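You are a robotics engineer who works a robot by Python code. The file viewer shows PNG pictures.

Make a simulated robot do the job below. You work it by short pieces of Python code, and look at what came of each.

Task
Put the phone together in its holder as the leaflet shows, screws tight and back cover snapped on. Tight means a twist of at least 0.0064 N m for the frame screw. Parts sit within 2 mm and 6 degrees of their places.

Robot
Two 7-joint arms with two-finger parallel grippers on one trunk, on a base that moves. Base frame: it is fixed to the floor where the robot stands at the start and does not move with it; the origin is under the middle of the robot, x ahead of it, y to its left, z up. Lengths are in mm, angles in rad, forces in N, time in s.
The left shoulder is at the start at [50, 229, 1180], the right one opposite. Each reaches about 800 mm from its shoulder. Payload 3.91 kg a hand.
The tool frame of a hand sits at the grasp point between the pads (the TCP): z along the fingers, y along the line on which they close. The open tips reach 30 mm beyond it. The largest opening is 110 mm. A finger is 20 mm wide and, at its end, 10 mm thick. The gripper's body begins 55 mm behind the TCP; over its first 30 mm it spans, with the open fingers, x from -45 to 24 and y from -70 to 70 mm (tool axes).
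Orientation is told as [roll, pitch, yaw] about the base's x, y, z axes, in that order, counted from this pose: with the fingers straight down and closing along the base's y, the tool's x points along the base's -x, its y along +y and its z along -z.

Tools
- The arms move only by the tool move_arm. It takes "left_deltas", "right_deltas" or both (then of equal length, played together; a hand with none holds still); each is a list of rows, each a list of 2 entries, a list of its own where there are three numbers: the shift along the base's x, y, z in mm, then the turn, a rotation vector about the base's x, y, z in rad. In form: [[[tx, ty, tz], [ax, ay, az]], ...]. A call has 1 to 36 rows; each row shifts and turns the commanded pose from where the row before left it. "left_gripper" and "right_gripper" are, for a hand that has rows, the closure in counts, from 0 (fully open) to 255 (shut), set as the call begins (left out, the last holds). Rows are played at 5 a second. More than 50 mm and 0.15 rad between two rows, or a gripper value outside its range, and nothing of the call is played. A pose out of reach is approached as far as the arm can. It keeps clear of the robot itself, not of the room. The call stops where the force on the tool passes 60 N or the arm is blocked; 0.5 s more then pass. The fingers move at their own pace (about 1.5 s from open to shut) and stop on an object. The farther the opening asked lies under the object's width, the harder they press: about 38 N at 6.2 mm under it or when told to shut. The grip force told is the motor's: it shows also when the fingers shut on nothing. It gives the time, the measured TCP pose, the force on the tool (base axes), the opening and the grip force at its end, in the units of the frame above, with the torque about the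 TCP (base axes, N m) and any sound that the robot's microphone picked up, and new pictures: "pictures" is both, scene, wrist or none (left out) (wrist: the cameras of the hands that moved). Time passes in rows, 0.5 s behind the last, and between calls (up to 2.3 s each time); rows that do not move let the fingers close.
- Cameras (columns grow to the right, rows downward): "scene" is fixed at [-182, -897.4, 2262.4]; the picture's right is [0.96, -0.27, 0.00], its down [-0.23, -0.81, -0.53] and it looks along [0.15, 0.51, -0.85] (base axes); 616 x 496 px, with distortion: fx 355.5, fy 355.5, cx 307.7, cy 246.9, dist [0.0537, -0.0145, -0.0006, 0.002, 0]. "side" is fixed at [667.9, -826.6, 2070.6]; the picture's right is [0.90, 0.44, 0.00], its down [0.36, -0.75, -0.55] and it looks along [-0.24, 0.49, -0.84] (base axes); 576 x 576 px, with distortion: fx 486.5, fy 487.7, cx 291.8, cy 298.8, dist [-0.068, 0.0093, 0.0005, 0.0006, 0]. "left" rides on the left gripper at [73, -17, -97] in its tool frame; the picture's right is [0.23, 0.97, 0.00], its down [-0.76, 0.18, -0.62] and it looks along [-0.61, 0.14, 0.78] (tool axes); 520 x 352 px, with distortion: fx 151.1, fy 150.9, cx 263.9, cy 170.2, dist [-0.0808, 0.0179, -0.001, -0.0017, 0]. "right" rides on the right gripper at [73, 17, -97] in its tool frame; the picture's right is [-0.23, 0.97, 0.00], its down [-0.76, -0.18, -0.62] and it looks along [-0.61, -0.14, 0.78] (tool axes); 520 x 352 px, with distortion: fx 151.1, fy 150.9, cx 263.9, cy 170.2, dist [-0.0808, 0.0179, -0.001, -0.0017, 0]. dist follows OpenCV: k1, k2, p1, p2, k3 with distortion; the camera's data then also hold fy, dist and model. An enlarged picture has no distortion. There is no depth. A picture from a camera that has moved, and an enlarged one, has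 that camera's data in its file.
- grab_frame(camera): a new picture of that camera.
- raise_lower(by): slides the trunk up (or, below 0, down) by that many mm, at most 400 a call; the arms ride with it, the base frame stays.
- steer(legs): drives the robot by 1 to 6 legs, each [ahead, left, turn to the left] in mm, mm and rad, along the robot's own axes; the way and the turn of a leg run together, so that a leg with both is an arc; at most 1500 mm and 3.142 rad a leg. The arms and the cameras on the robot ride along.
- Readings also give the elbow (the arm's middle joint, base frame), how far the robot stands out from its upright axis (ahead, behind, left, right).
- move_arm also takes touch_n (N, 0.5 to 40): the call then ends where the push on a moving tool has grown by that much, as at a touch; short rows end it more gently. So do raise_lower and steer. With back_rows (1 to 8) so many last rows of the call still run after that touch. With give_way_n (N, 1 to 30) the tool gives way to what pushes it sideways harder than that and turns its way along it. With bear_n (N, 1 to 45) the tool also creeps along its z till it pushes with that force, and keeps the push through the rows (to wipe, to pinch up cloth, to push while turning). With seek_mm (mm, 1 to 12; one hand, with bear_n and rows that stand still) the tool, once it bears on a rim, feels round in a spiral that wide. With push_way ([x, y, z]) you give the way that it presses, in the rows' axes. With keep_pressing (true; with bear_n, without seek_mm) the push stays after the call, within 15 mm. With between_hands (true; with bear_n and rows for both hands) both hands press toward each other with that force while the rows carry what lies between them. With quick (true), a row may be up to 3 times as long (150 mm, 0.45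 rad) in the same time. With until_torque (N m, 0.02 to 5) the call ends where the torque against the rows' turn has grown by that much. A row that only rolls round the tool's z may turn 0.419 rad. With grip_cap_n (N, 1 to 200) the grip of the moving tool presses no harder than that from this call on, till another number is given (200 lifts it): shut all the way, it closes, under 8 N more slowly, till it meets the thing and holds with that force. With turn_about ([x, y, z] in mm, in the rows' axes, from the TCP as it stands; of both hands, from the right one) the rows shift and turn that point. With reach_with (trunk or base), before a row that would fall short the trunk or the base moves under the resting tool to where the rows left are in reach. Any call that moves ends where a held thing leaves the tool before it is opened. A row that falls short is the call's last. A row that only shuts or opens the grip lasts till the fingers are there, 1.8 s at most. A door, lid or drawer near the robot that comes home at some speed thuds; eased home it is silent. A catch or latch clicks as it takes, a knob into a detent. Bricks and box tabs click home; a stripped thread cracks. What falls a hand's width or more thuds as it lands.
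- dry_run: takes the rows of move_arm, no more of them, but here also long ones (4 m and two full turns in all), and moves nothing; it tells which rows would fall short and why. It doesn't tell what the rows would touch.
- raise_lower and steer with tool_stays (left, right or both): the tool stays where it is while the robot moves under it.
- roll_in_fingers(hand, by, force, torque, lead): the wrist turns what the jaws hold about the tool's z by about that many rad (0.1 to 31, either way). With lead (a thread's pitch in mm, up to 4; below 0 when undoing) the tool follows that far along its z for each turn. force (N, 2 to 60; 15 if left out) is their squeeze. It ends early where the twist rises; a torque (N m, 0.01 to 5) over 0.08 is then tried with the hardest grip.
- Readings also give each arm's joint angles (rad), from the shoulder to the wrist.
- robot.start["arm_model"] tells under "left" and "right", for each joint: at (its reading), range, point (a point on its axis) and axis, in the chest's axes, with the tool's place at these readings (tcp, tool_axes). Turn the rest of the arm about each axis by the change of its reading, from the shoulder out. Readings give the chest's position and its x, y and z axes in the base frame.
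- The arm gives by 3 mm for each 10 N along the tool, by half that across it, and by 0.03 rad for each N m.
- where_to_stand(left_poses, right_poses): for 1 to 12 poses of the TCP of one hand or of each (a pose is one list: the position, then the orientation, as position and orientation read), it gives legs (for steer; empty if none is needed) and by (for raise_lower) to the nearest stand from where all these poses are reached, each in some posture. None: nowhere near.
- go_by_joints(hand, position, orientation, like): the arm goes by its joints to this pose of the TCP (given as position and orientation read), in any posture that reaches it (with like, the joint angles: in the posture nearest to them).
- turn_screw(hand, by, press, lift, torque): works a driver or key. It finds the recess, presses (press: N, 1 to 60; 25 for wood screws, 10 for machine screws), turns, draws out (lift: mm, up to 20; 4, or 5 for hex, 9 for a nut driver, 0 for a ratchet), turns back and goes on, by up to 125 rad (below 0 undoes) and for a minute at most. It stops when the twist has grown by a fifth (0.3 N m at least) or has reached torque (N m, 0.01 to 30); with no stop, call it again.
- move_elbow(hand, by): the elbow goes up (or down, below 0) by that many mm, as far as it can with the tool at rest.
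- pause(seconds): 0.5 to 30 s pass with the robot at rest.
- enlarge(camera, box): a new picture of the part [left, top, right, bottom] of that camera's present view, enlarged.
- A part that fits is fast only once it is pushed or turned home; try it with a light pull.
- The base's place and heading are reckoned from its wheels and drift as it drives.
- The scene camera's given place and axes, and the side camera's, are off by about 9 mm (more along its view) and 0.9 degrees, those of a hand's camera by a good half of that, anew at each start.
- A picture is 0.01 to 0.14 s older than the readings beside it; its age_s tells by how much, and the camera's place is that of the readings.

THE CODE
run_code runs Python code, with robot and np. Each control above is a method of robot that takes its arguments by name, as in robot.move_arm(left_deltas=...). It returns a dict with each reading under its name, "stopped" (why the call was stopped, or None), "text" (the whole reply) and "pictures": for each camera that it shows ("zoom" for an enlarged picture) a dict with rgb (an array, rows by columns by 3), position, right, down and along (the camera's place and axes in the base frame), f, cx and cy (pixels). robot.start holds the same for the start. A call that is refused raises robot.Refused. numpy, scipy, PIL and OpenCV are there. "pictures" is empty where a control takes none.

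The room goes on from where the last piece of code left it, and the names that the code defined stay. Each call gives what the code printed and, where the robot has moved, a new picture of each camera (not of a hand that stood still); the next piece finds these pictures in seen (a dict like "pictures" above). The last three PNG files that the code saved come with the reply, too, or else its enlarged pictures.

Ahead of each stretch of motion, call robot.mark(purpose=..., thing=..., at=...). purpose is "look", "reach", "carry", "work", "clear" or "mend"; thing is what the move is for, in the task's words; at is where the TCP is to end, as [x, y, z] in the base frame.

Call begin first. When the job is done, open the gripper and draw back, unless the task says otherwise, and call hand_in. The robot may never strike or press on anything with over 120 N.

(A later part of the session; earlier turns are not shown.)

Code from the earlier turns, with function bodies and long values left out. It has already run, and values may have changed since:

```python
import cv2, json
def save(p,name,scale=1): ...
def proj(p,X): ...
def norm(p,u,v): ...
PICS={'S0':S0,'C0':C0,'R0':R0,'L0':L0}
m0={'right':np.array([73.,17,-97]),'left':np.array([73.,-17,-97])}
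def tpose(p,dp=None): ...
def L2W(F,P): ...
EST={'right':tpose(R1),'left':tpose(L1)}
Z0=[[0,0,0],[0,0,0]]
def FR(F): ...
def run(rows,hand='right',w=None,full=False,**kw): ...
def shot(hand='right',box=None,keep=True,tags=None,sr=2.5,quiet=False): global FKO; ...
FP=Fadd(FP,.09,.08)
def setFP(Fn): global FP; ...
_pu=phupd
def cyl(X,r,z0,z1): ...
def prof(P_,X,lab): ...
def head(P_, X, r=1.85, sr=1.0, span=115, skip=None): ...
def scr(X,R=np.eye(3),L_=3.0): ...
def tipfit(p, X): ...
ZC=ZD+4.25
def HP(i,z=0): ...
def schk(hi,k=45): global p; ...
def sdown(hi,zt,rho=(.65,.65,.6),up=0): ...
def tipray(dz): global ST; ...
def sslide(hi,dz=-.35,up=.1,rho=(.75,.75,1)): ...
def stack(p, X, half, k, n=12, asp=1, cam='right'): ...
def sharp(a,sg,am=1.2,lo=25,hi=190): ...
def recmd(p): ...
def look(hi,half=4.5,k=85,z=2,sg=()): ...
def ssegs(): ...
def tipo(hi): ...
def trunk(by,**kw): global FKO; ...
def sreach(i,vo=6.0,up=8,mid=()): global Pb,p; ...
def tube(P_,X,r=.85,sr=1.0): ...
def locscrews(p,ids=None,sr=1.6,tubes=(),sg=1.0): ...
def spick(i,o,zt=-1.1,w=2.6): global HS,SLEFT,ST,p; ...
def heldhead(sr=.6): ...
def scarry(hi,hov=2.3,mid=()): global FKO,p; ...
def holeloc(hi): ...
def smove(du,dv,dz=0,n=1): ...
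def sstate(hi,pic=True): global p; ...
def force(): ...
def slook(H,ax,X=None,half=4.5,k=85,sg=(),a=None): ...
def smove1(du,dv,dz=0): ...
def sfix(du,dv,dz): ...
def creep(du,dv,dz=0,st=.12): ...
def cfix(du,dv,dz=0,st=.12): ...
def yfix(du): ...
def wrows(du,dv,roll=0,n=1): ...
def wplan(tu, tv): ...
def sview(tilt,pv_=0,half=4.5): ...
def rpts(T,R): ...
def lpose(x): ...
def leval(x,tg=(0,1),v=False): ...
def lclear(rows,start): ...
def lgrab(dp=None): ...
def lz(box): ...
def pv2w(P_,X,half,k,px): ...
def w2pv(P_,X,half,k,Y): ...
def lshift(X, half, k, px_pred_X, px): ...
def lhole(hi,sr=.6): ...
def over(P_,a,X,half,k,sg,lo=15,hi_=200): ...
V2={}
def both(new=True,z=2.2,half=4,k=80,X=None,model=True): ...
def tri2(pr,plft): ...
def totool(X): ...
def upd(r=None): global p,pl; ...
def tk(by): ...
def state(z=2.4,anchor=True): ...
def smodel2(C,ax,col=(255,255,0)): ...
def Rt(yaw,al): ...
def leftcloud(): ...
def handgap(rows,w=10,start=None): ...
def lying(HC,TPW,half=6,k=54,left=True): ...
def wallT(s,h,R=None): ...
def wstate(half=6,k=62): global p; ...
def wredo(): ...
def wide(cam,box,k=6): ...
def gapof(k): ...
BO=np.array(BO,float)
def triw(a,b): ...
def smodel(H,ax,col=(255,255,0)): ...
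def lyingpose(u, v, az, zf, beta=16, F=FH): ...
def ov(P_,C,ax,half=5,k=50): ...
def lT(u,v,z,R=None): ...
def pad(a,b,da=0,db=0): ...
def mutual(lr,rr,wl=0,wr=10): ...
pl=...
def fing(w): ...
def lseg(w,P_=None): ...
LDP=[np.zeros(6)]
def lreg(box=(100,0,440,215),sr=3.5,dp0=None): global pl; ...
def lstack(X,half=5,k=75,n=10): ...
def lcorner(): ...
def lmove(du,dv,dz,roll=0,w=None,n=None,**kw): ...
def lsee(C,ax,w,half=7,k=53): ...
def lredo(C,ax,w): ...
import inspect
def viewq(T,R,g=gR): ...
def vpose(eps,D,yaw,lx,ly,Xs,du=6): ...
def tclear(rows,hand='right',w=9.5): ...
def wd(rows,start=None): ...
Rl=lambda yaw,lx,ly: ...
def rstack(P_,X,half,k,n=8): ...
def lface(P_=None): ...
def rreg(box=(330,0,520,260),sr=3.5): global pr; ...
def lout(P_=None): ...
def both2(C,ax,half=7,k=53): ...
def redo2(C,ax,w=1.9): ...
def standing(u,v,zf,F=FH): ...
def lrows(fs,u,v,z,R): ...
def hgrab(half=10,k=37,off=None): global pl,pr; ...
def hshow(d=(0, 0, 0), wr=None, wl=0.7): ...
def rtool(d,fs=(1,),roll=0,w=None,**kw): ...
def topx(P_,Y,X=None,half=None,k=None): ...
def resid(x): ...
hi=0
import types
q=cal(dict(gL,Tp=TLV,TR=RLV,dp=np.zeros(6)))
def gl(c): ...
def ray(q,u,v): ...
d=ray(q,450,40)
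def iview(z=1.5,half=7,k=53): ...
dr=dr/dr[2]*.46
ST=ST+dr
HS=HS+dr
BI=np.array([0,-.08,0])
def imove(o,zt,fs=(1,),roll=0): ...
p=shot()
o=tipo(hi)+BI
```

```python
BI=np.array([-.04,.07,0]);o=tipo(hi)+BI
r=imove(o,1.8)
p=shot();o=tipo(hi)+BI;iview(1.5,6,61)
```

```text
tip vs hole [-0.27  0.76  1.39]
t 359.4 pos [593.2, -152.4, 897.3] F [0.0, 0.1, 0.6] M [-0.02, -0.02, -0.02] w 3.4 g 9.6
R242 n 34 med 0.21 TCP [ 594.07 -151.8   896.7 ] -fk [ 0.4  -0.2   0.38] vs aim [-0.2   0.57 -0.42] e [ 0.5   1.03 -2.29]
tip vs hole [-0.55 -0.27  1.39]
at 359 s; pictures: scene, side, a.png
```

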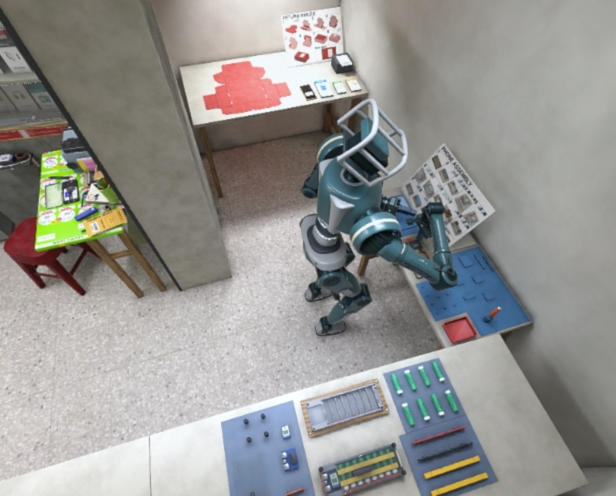

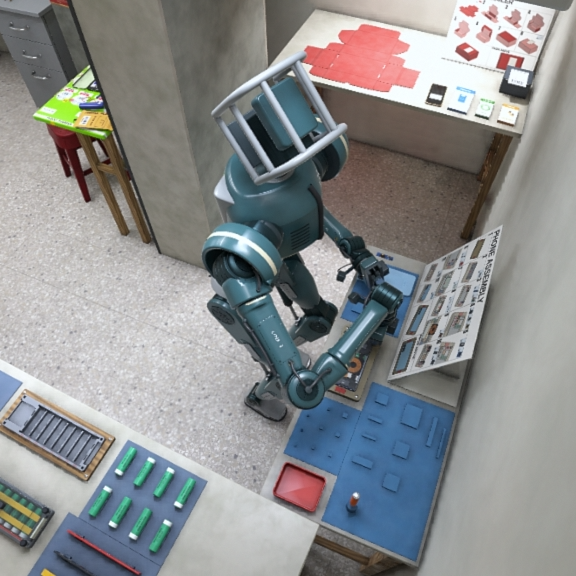

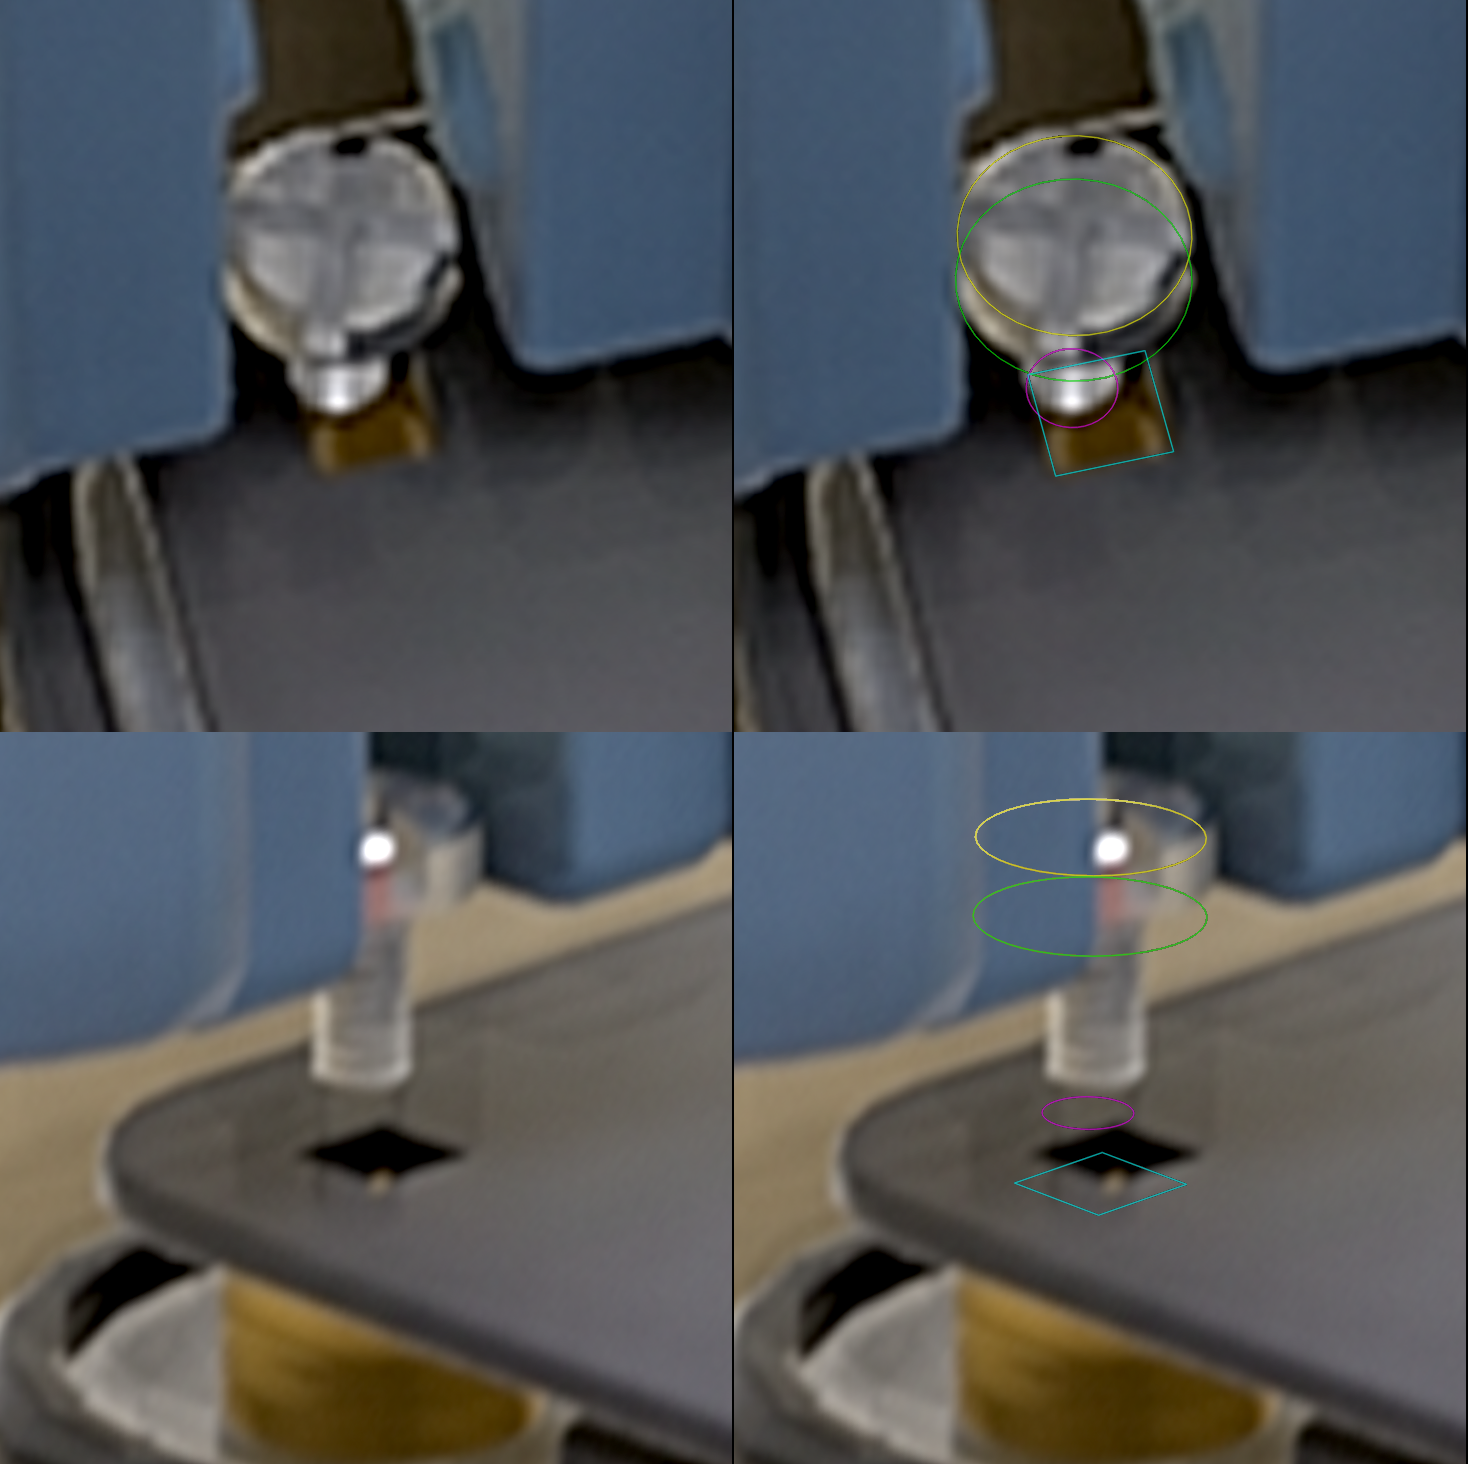

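```python
r=run([[[0,0,0],[0,0,.04]],[[0,0,0],[0,0,.036]],Z0])
p=shot();o=tipo(hi)+BI;iview(1.5,6,61)
```

```text
t 360.2 pos [592.9, -152.0, 897.1] F [0.4, 0.6, -0.2] M [-0.03, 0.02, -0.02] w 3.4 g 9.6
R243 n 33 med 0.25 TCP [ 593.71 -151.42  896.45] -fk [-0.03  0.29  0.13] vs aim [-0.55  0.95 -0.67] e [ 0.14  1.41 -2.54]
tip vs hole [-0.36 -0.6   1.14]
at 360 s; pictures: scene, right, side, a.png
```

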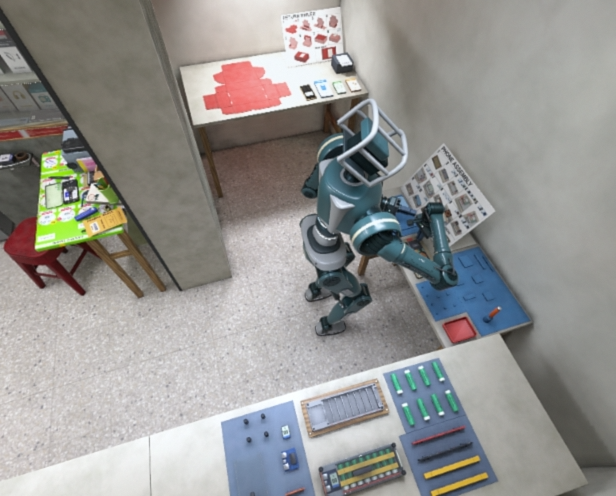

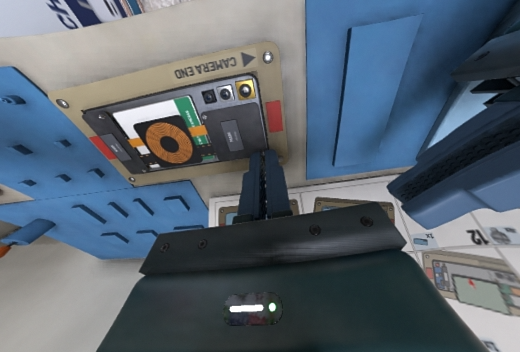

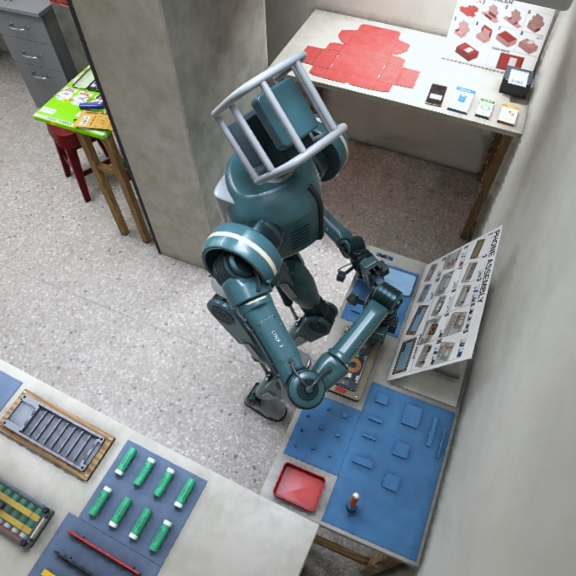

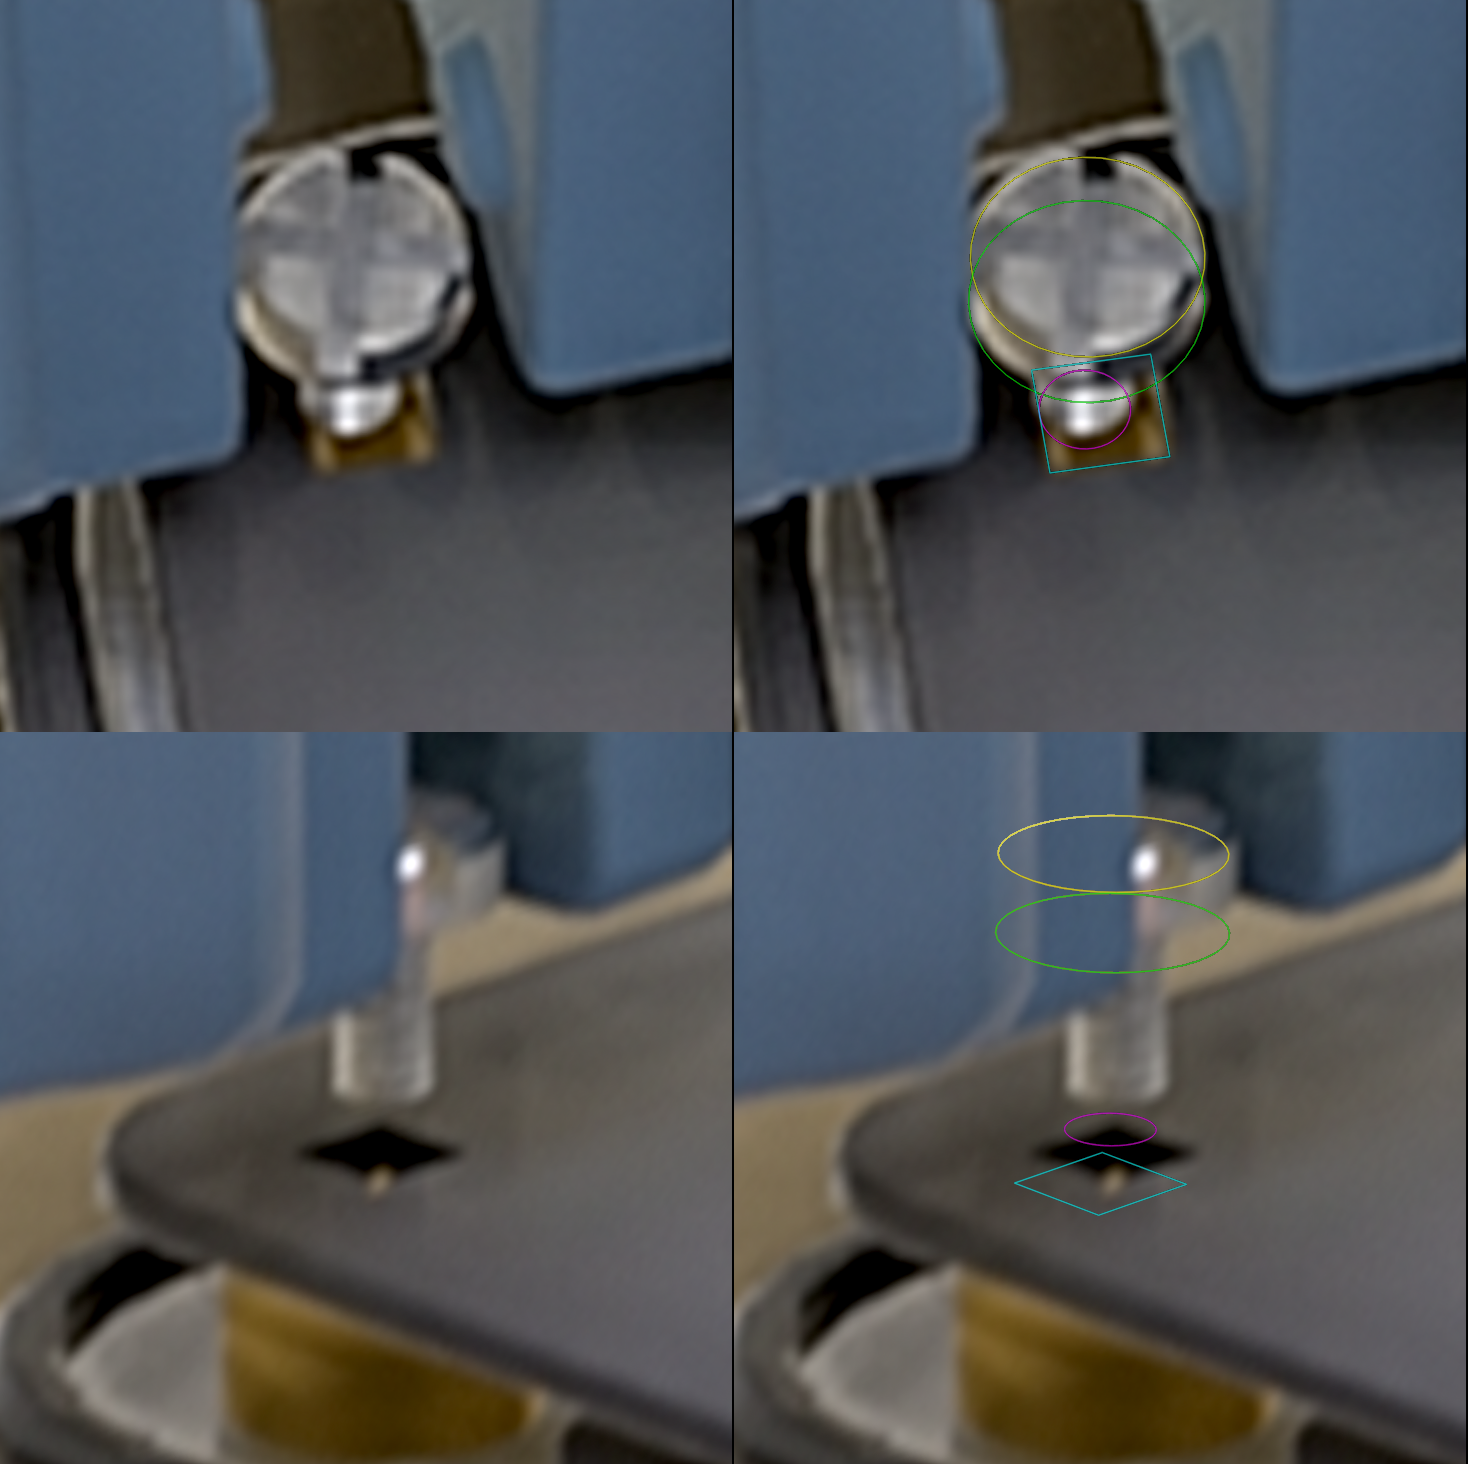

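```python
BI=np.array([-.02,.14,0]);o=tipo(hi)+BI
r=imove(o,1.6)
p=shot();o=tipo(hi)+BI;print(o);iview(1.5,6,61)
```

```text
tip vs hole [-0.36 -0.6   1.14]
t 360.6 pos [594.2, -151.7, 897.6] F [0.1, 0.5, 0.7] M [0.02, 0.0, 0.03] w 3.4 g 9.7
R244 n 34 med 0.23 TCP [ 594.68 -151.75  897.44] -fk [-0.   -0.05 -0.21] vs aim [0.49 0.02 0.53] e [ 0.63  1.43 -2.  ]
tip vs hole [0.03 0.34 2.14]
[0.01 0.48 2.14]
at 361 s; pictures: scene, side, a.png
```

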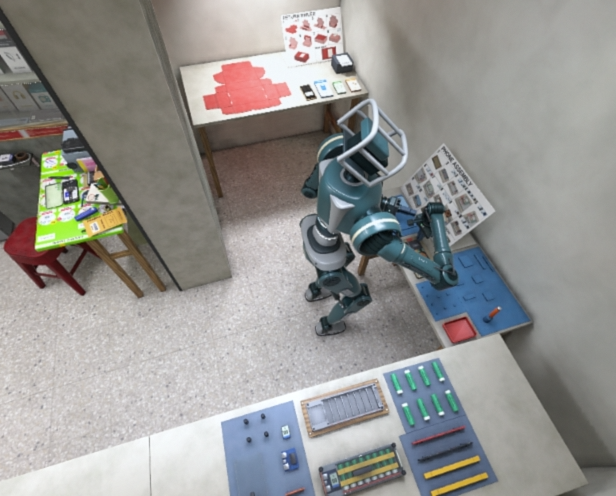

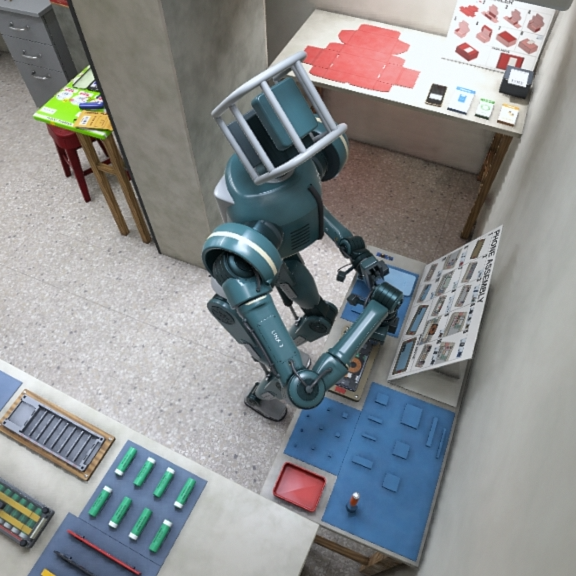

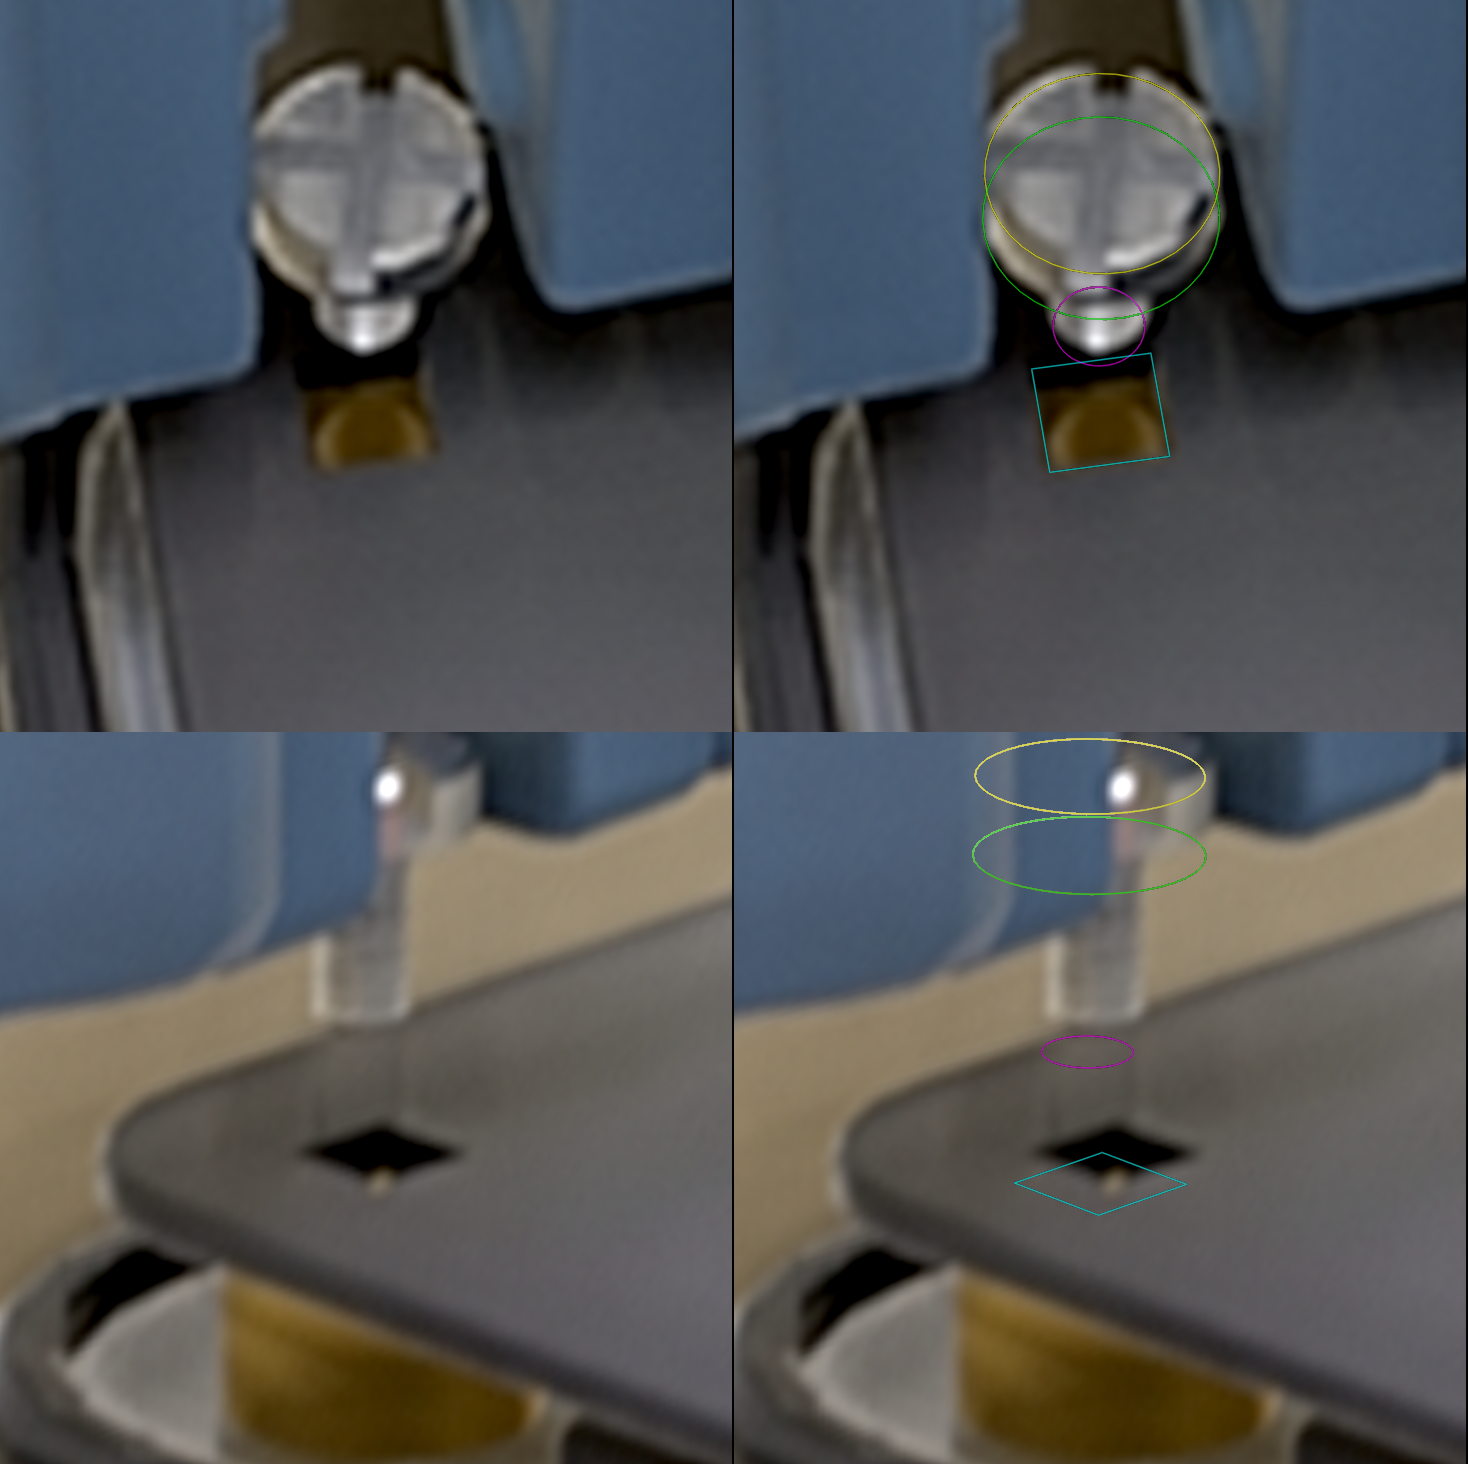

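```python
r=run([[(FR(FP)@[0,-.33,-.25]).tolist(),[0,0,0]],Z0])
p=shot();o=tipo(hi)+BI;print(o);iview(1.5,6,61)
```

```text
t 361.1 pos [593.4, -152.7, 897.9] F [0.0, -0.4, -0.2] M [0.02, -0.01, 0.01] w 3.4 g 9.6
R245 n 34 med 0.23 TCP [ 594.4  -152.67  897.54] -fk [-0.36  0.31  0.02] vs aim [ 0.53 -0.88  0.88] e [ 0.67  0.52 -1.66]
tip vs hole [0.93 0.03 2.23]
[0.91 0.17 2.23]
at 361 s; pictures: scene, side, a.png
```

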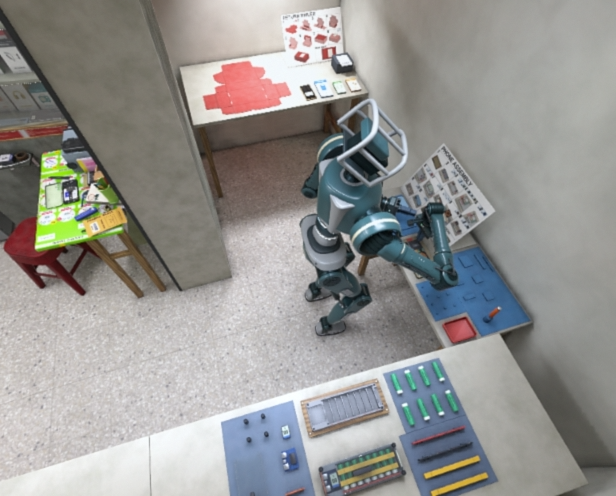

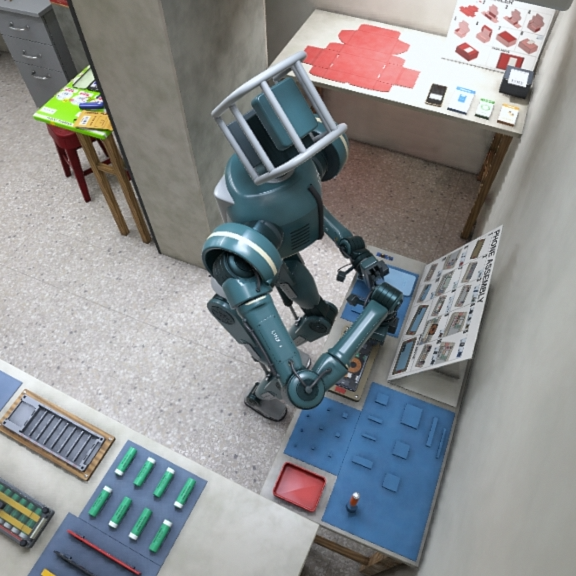

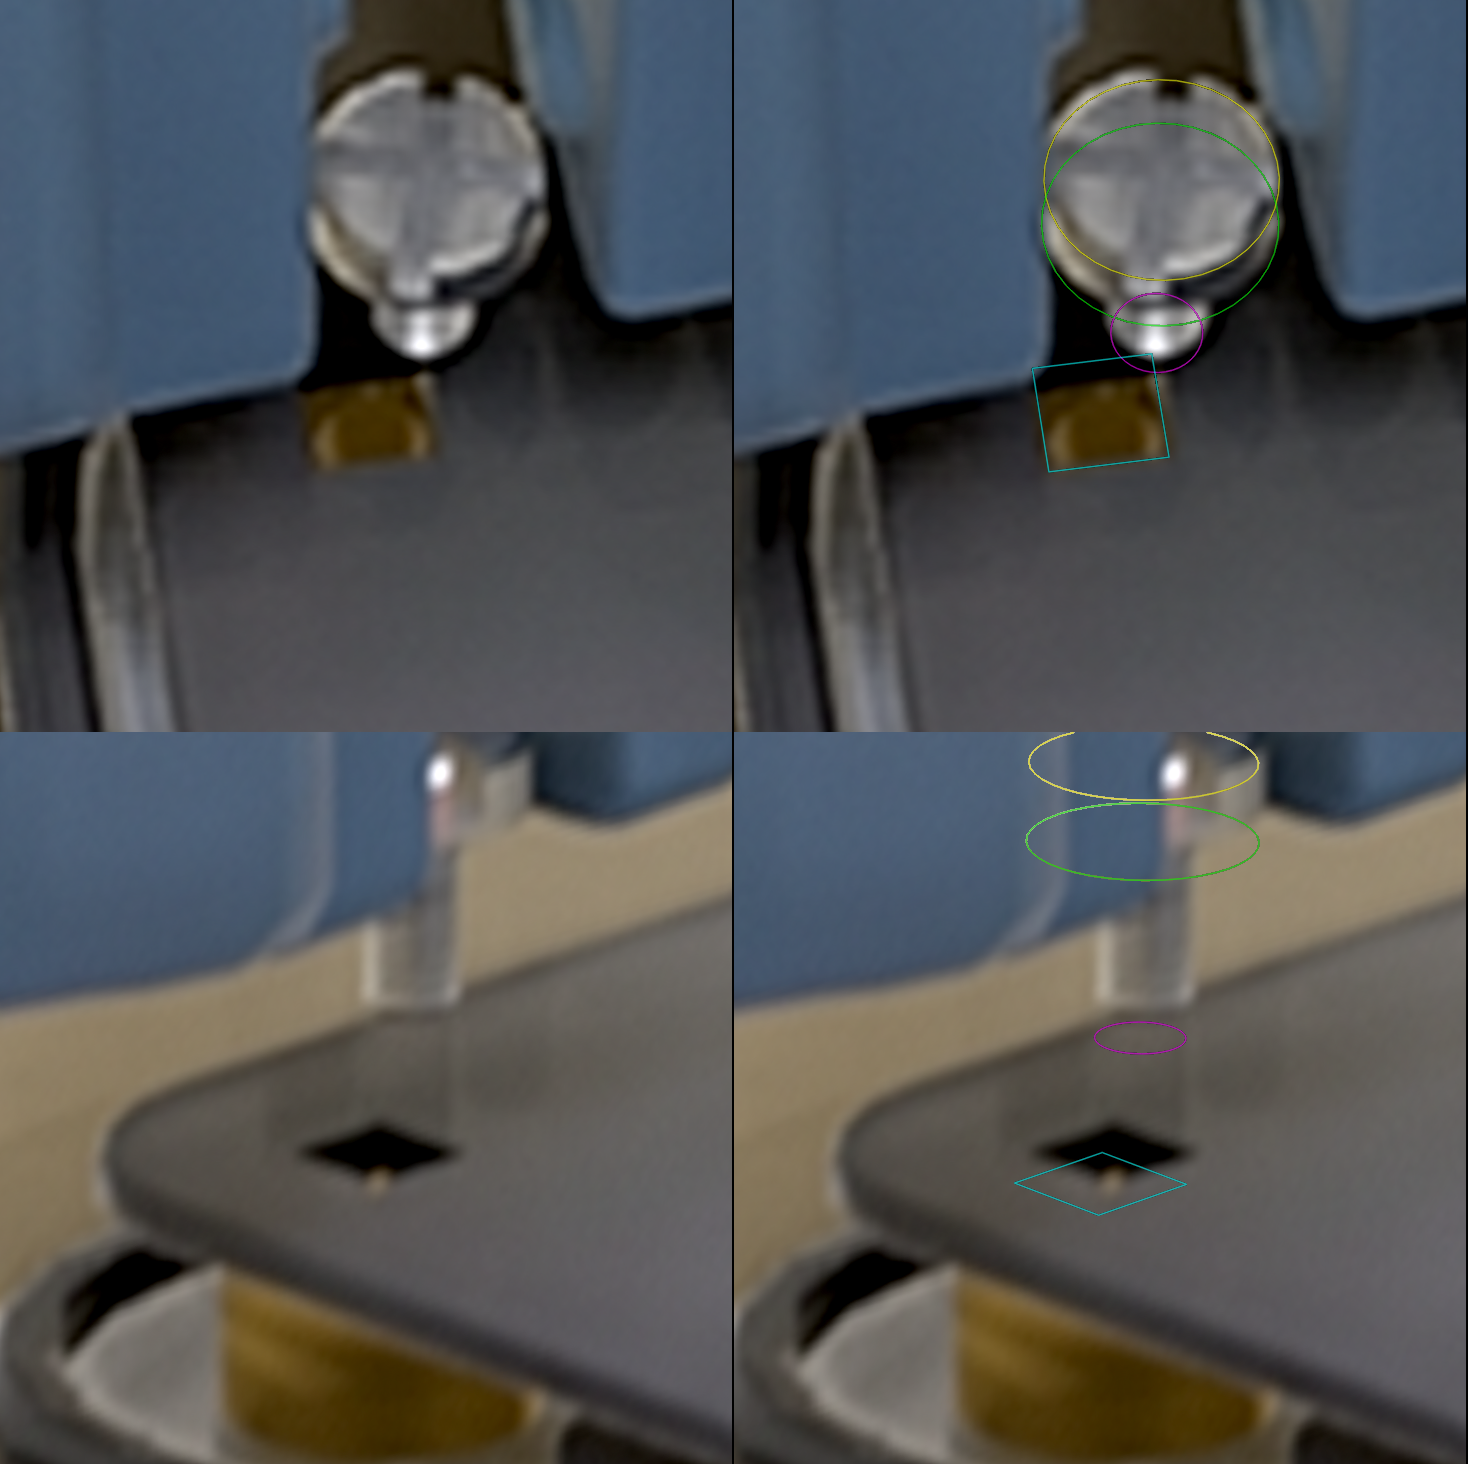

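```python
r=run([[[0,0,0],[0,0,-.121]],Z0])
p=shot();o=tipo(hi)+BI;print(o);iview(1.5,6,61)
```

```text
t 361.7 pos [593.7, -153.6, 897.5] F [0.9, 0.1, 0.1] M [-0.01, -0.03, 0.02] w 3.4 g 9.4
R246 n 38 med 0.21 TCP [ 594.31 -153.3   897.68] -fk [-0.28  0.2   0.01] vs aim [ 0.45 -1.52  1.02] e [ 0.59 -0.11 -1.52]
tip vs hole [ 0.66 -0.07  2.36]
[0.64 0.07 2.36]
at 362 s; pictures: scene, right, side, a.png
```

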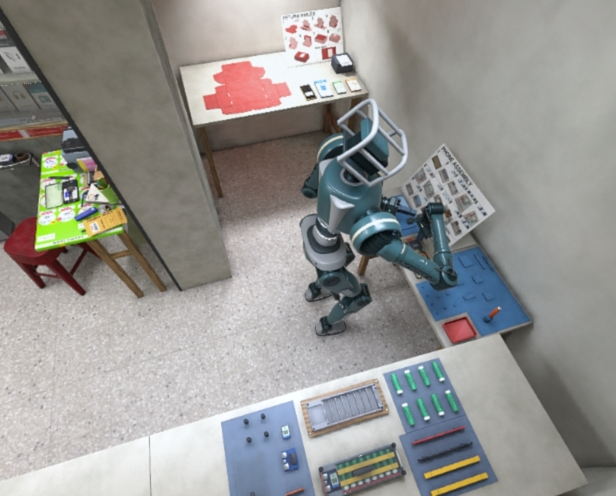

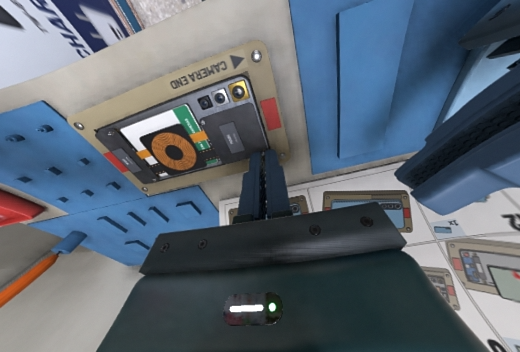

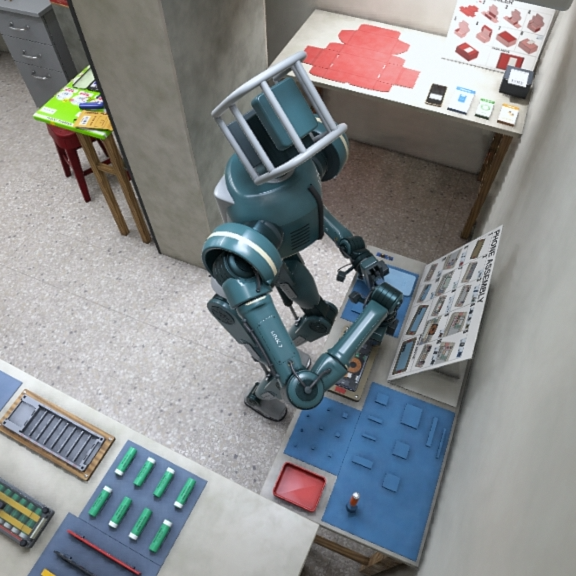

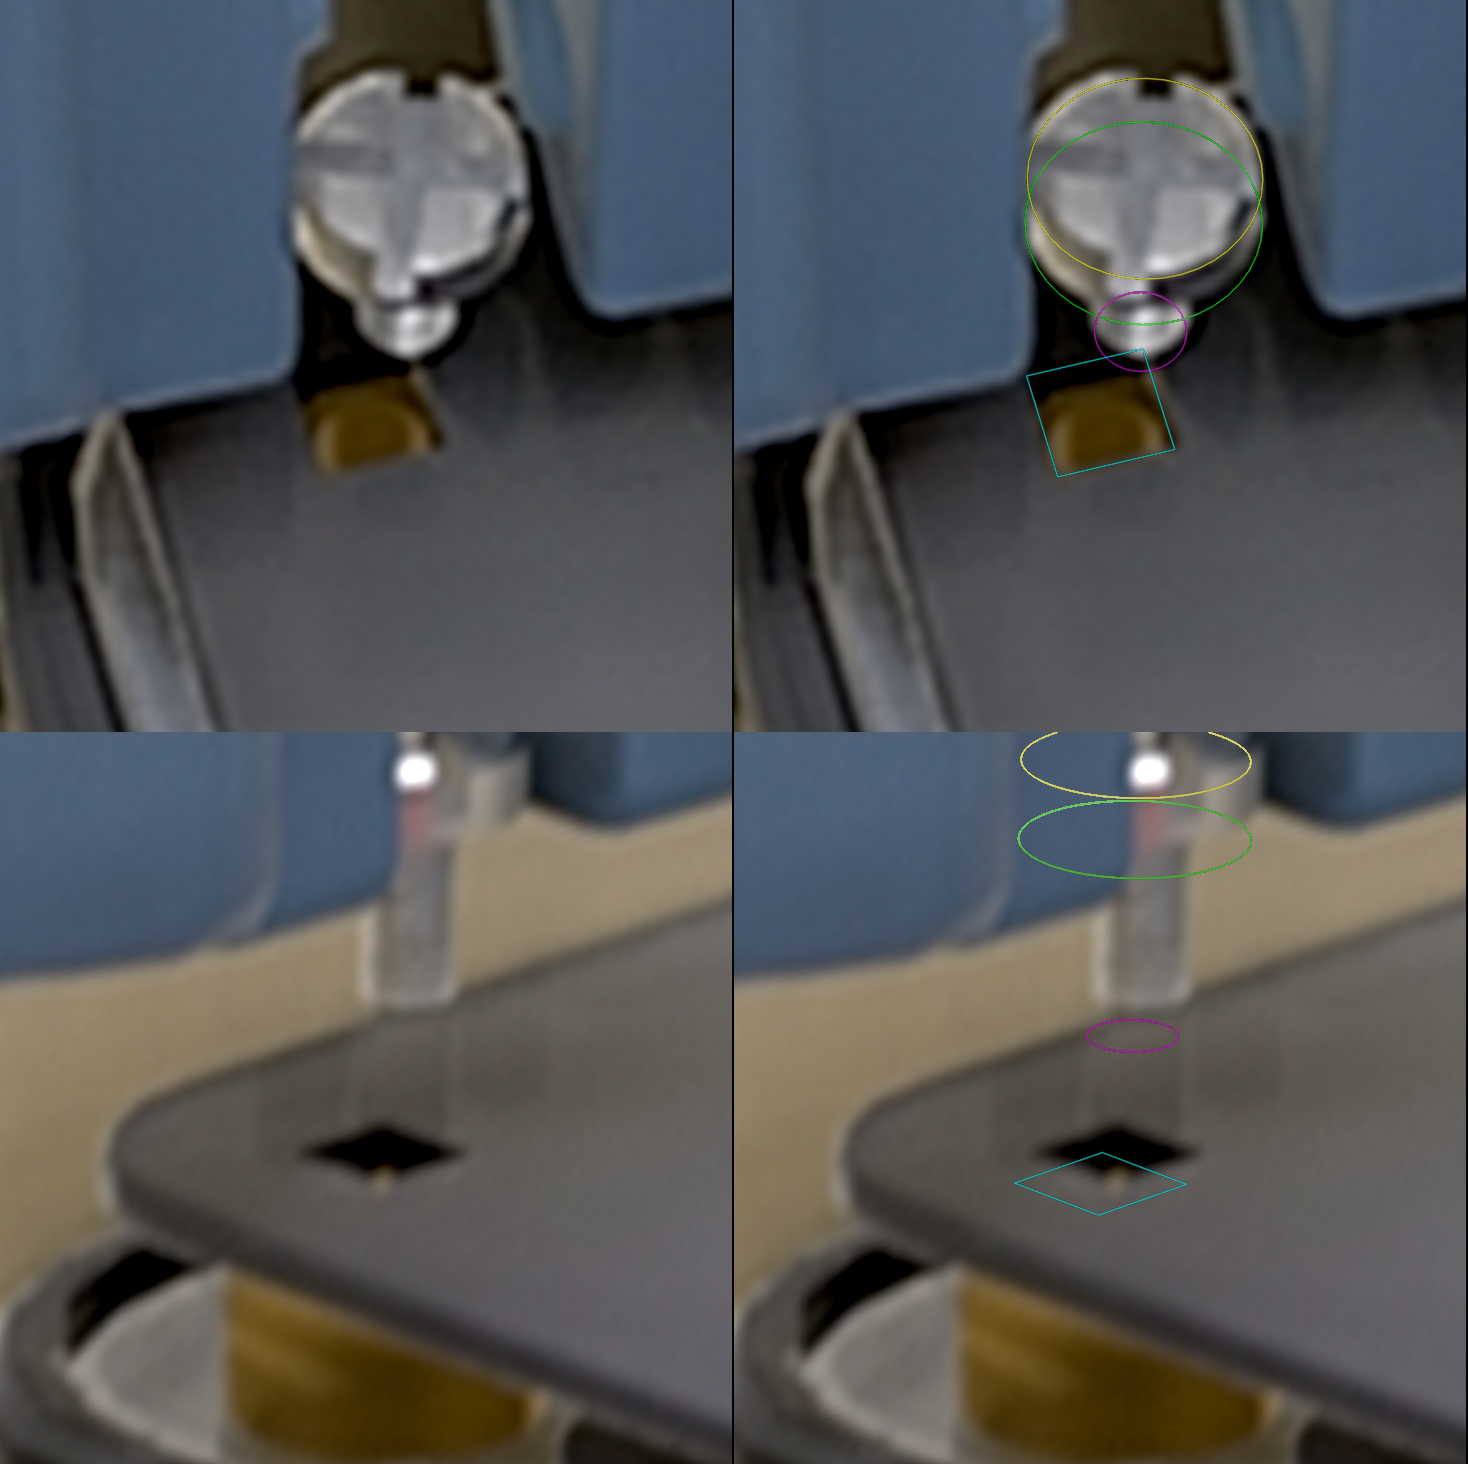

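```python
r=run([[[0,0,0],[0,0,-.085]],Z0,Z0])
p=shot();o=tipo(hi)+BI;print(o);iview(1.5,6,61)
```

```text
t 362.4 pos [593.9, -153.8, 897.6] F [0.26, 0.37, -0.01] M [0.03, -0.04, -0.01] w 3.4 g 9.9
R247 n 40 med 0.17 TCP [ 594.51 -153.5   897.74] -fk [-0.21  0.06 -0.21] vs aim [ 0.65 -1.71  1.08] e [ 0.79 -0.31 -1.46]
tip vs hole [0.25 0.21 2.42]
[0.23 0.35 2.42]
at 362 s; pictures: scene, right, side, a.png
```

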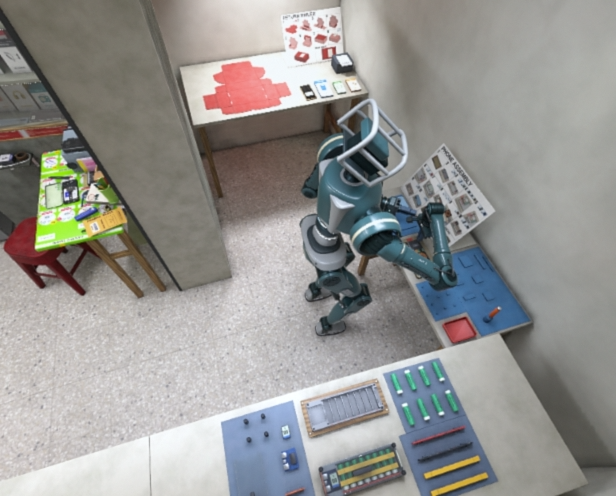

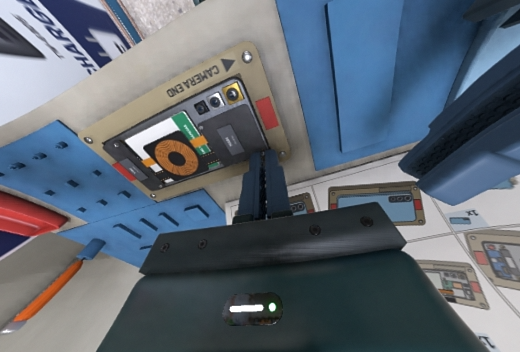

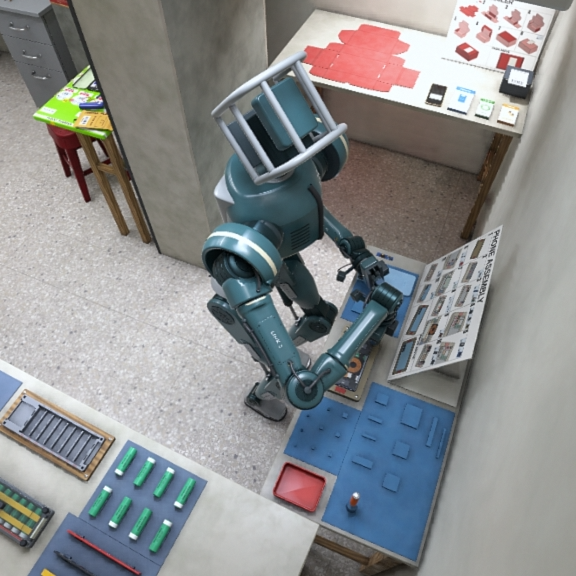

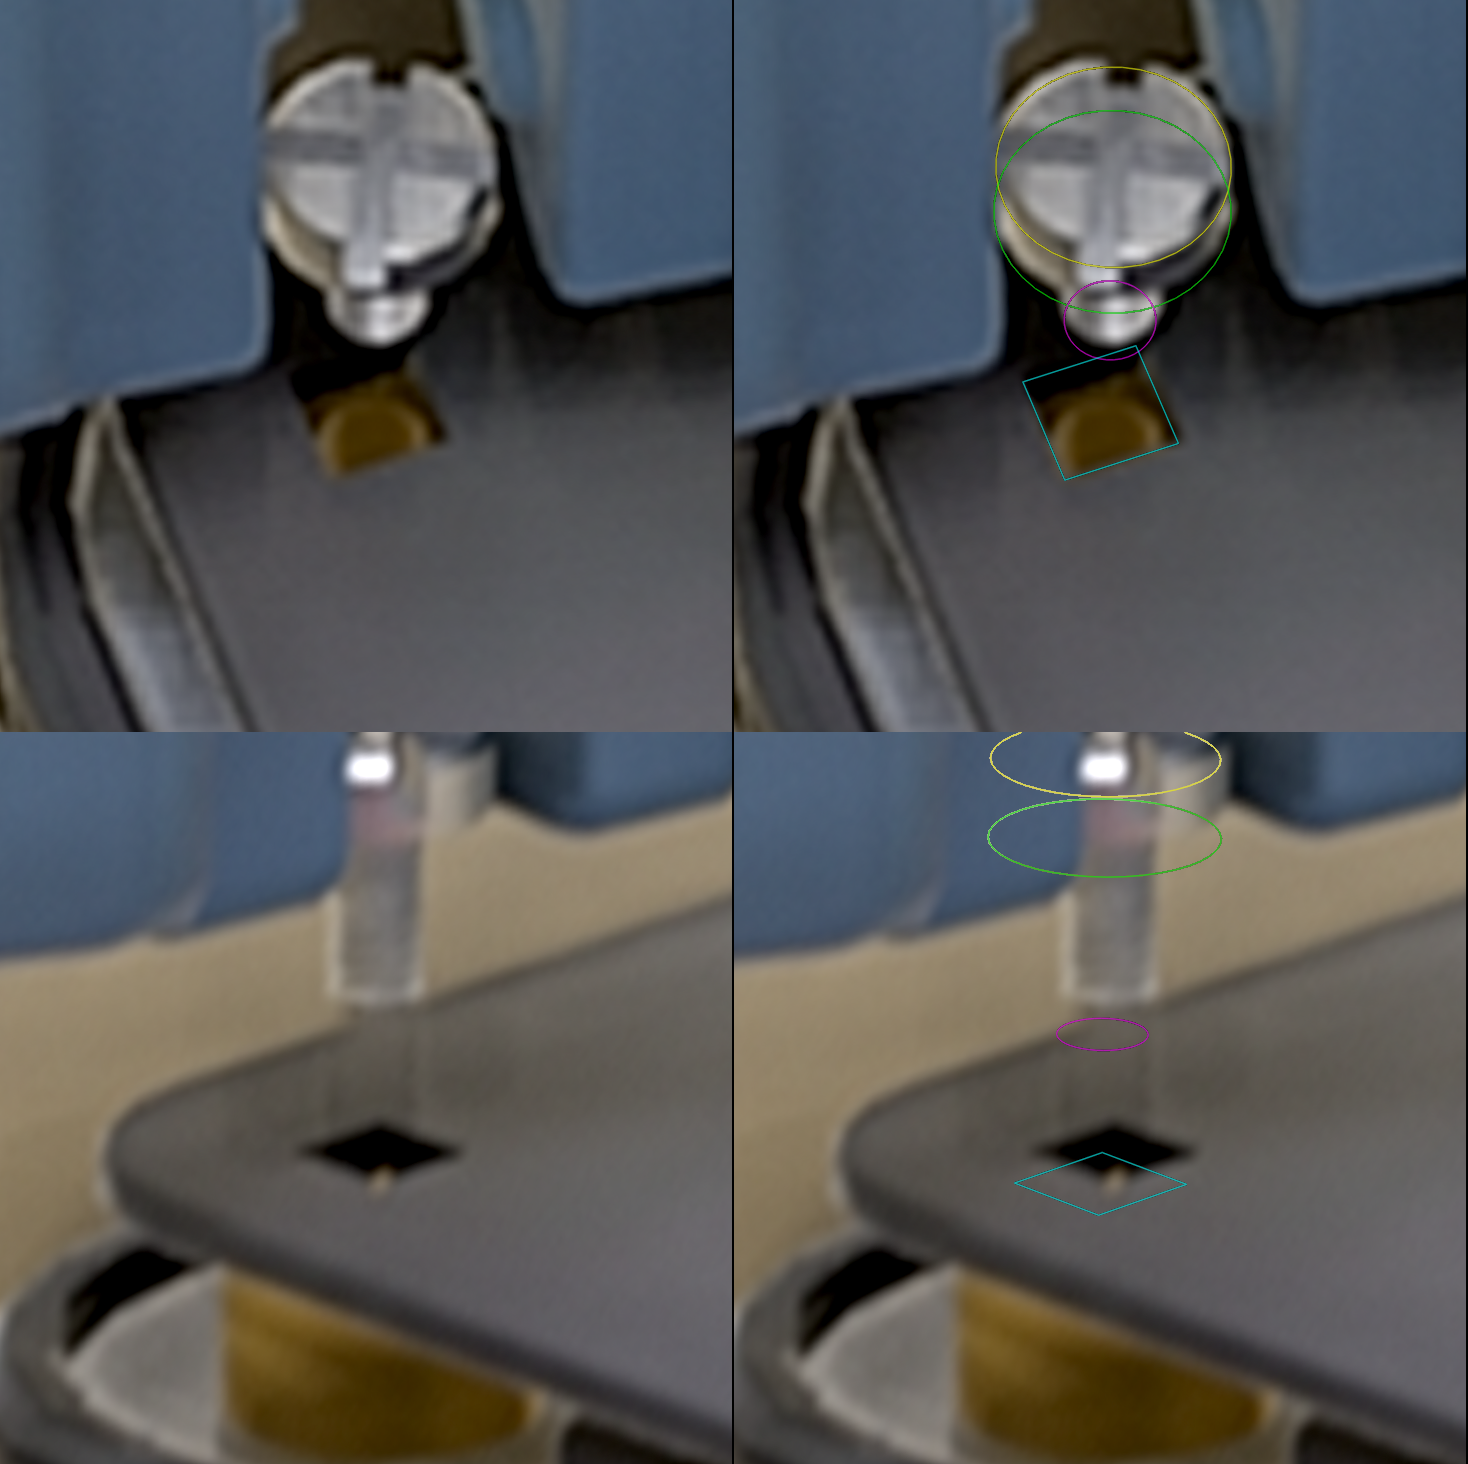

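```python
r=tk(-1.6);pl['dp']=pl['dp']+[0,0,-1.6,0,0,0]
p=shot();o=tipo(hi)+BI;print(o);iview(1.5,6,61)
```

```text
t 363.0 pos [593.7, -154.3, 896.1] F [-0.1, 0.0, -0.1] M [0.05, 0.0, 0.03] w 3.4 g 9.1
R248 n 40 med 0.23 TCP [ 594.56 -153.4   895.15] -fk [-0.52  0.29  1.48] vs aim [ 0.7  -1.61  0.09] e [ 0.84 -0.21 -2.44]
tip vs hole [ 0.17  0.28 -0.17]
[ 0.15  0.42 -0.17]
at 363 s; pictures: scene, side, a.png
```

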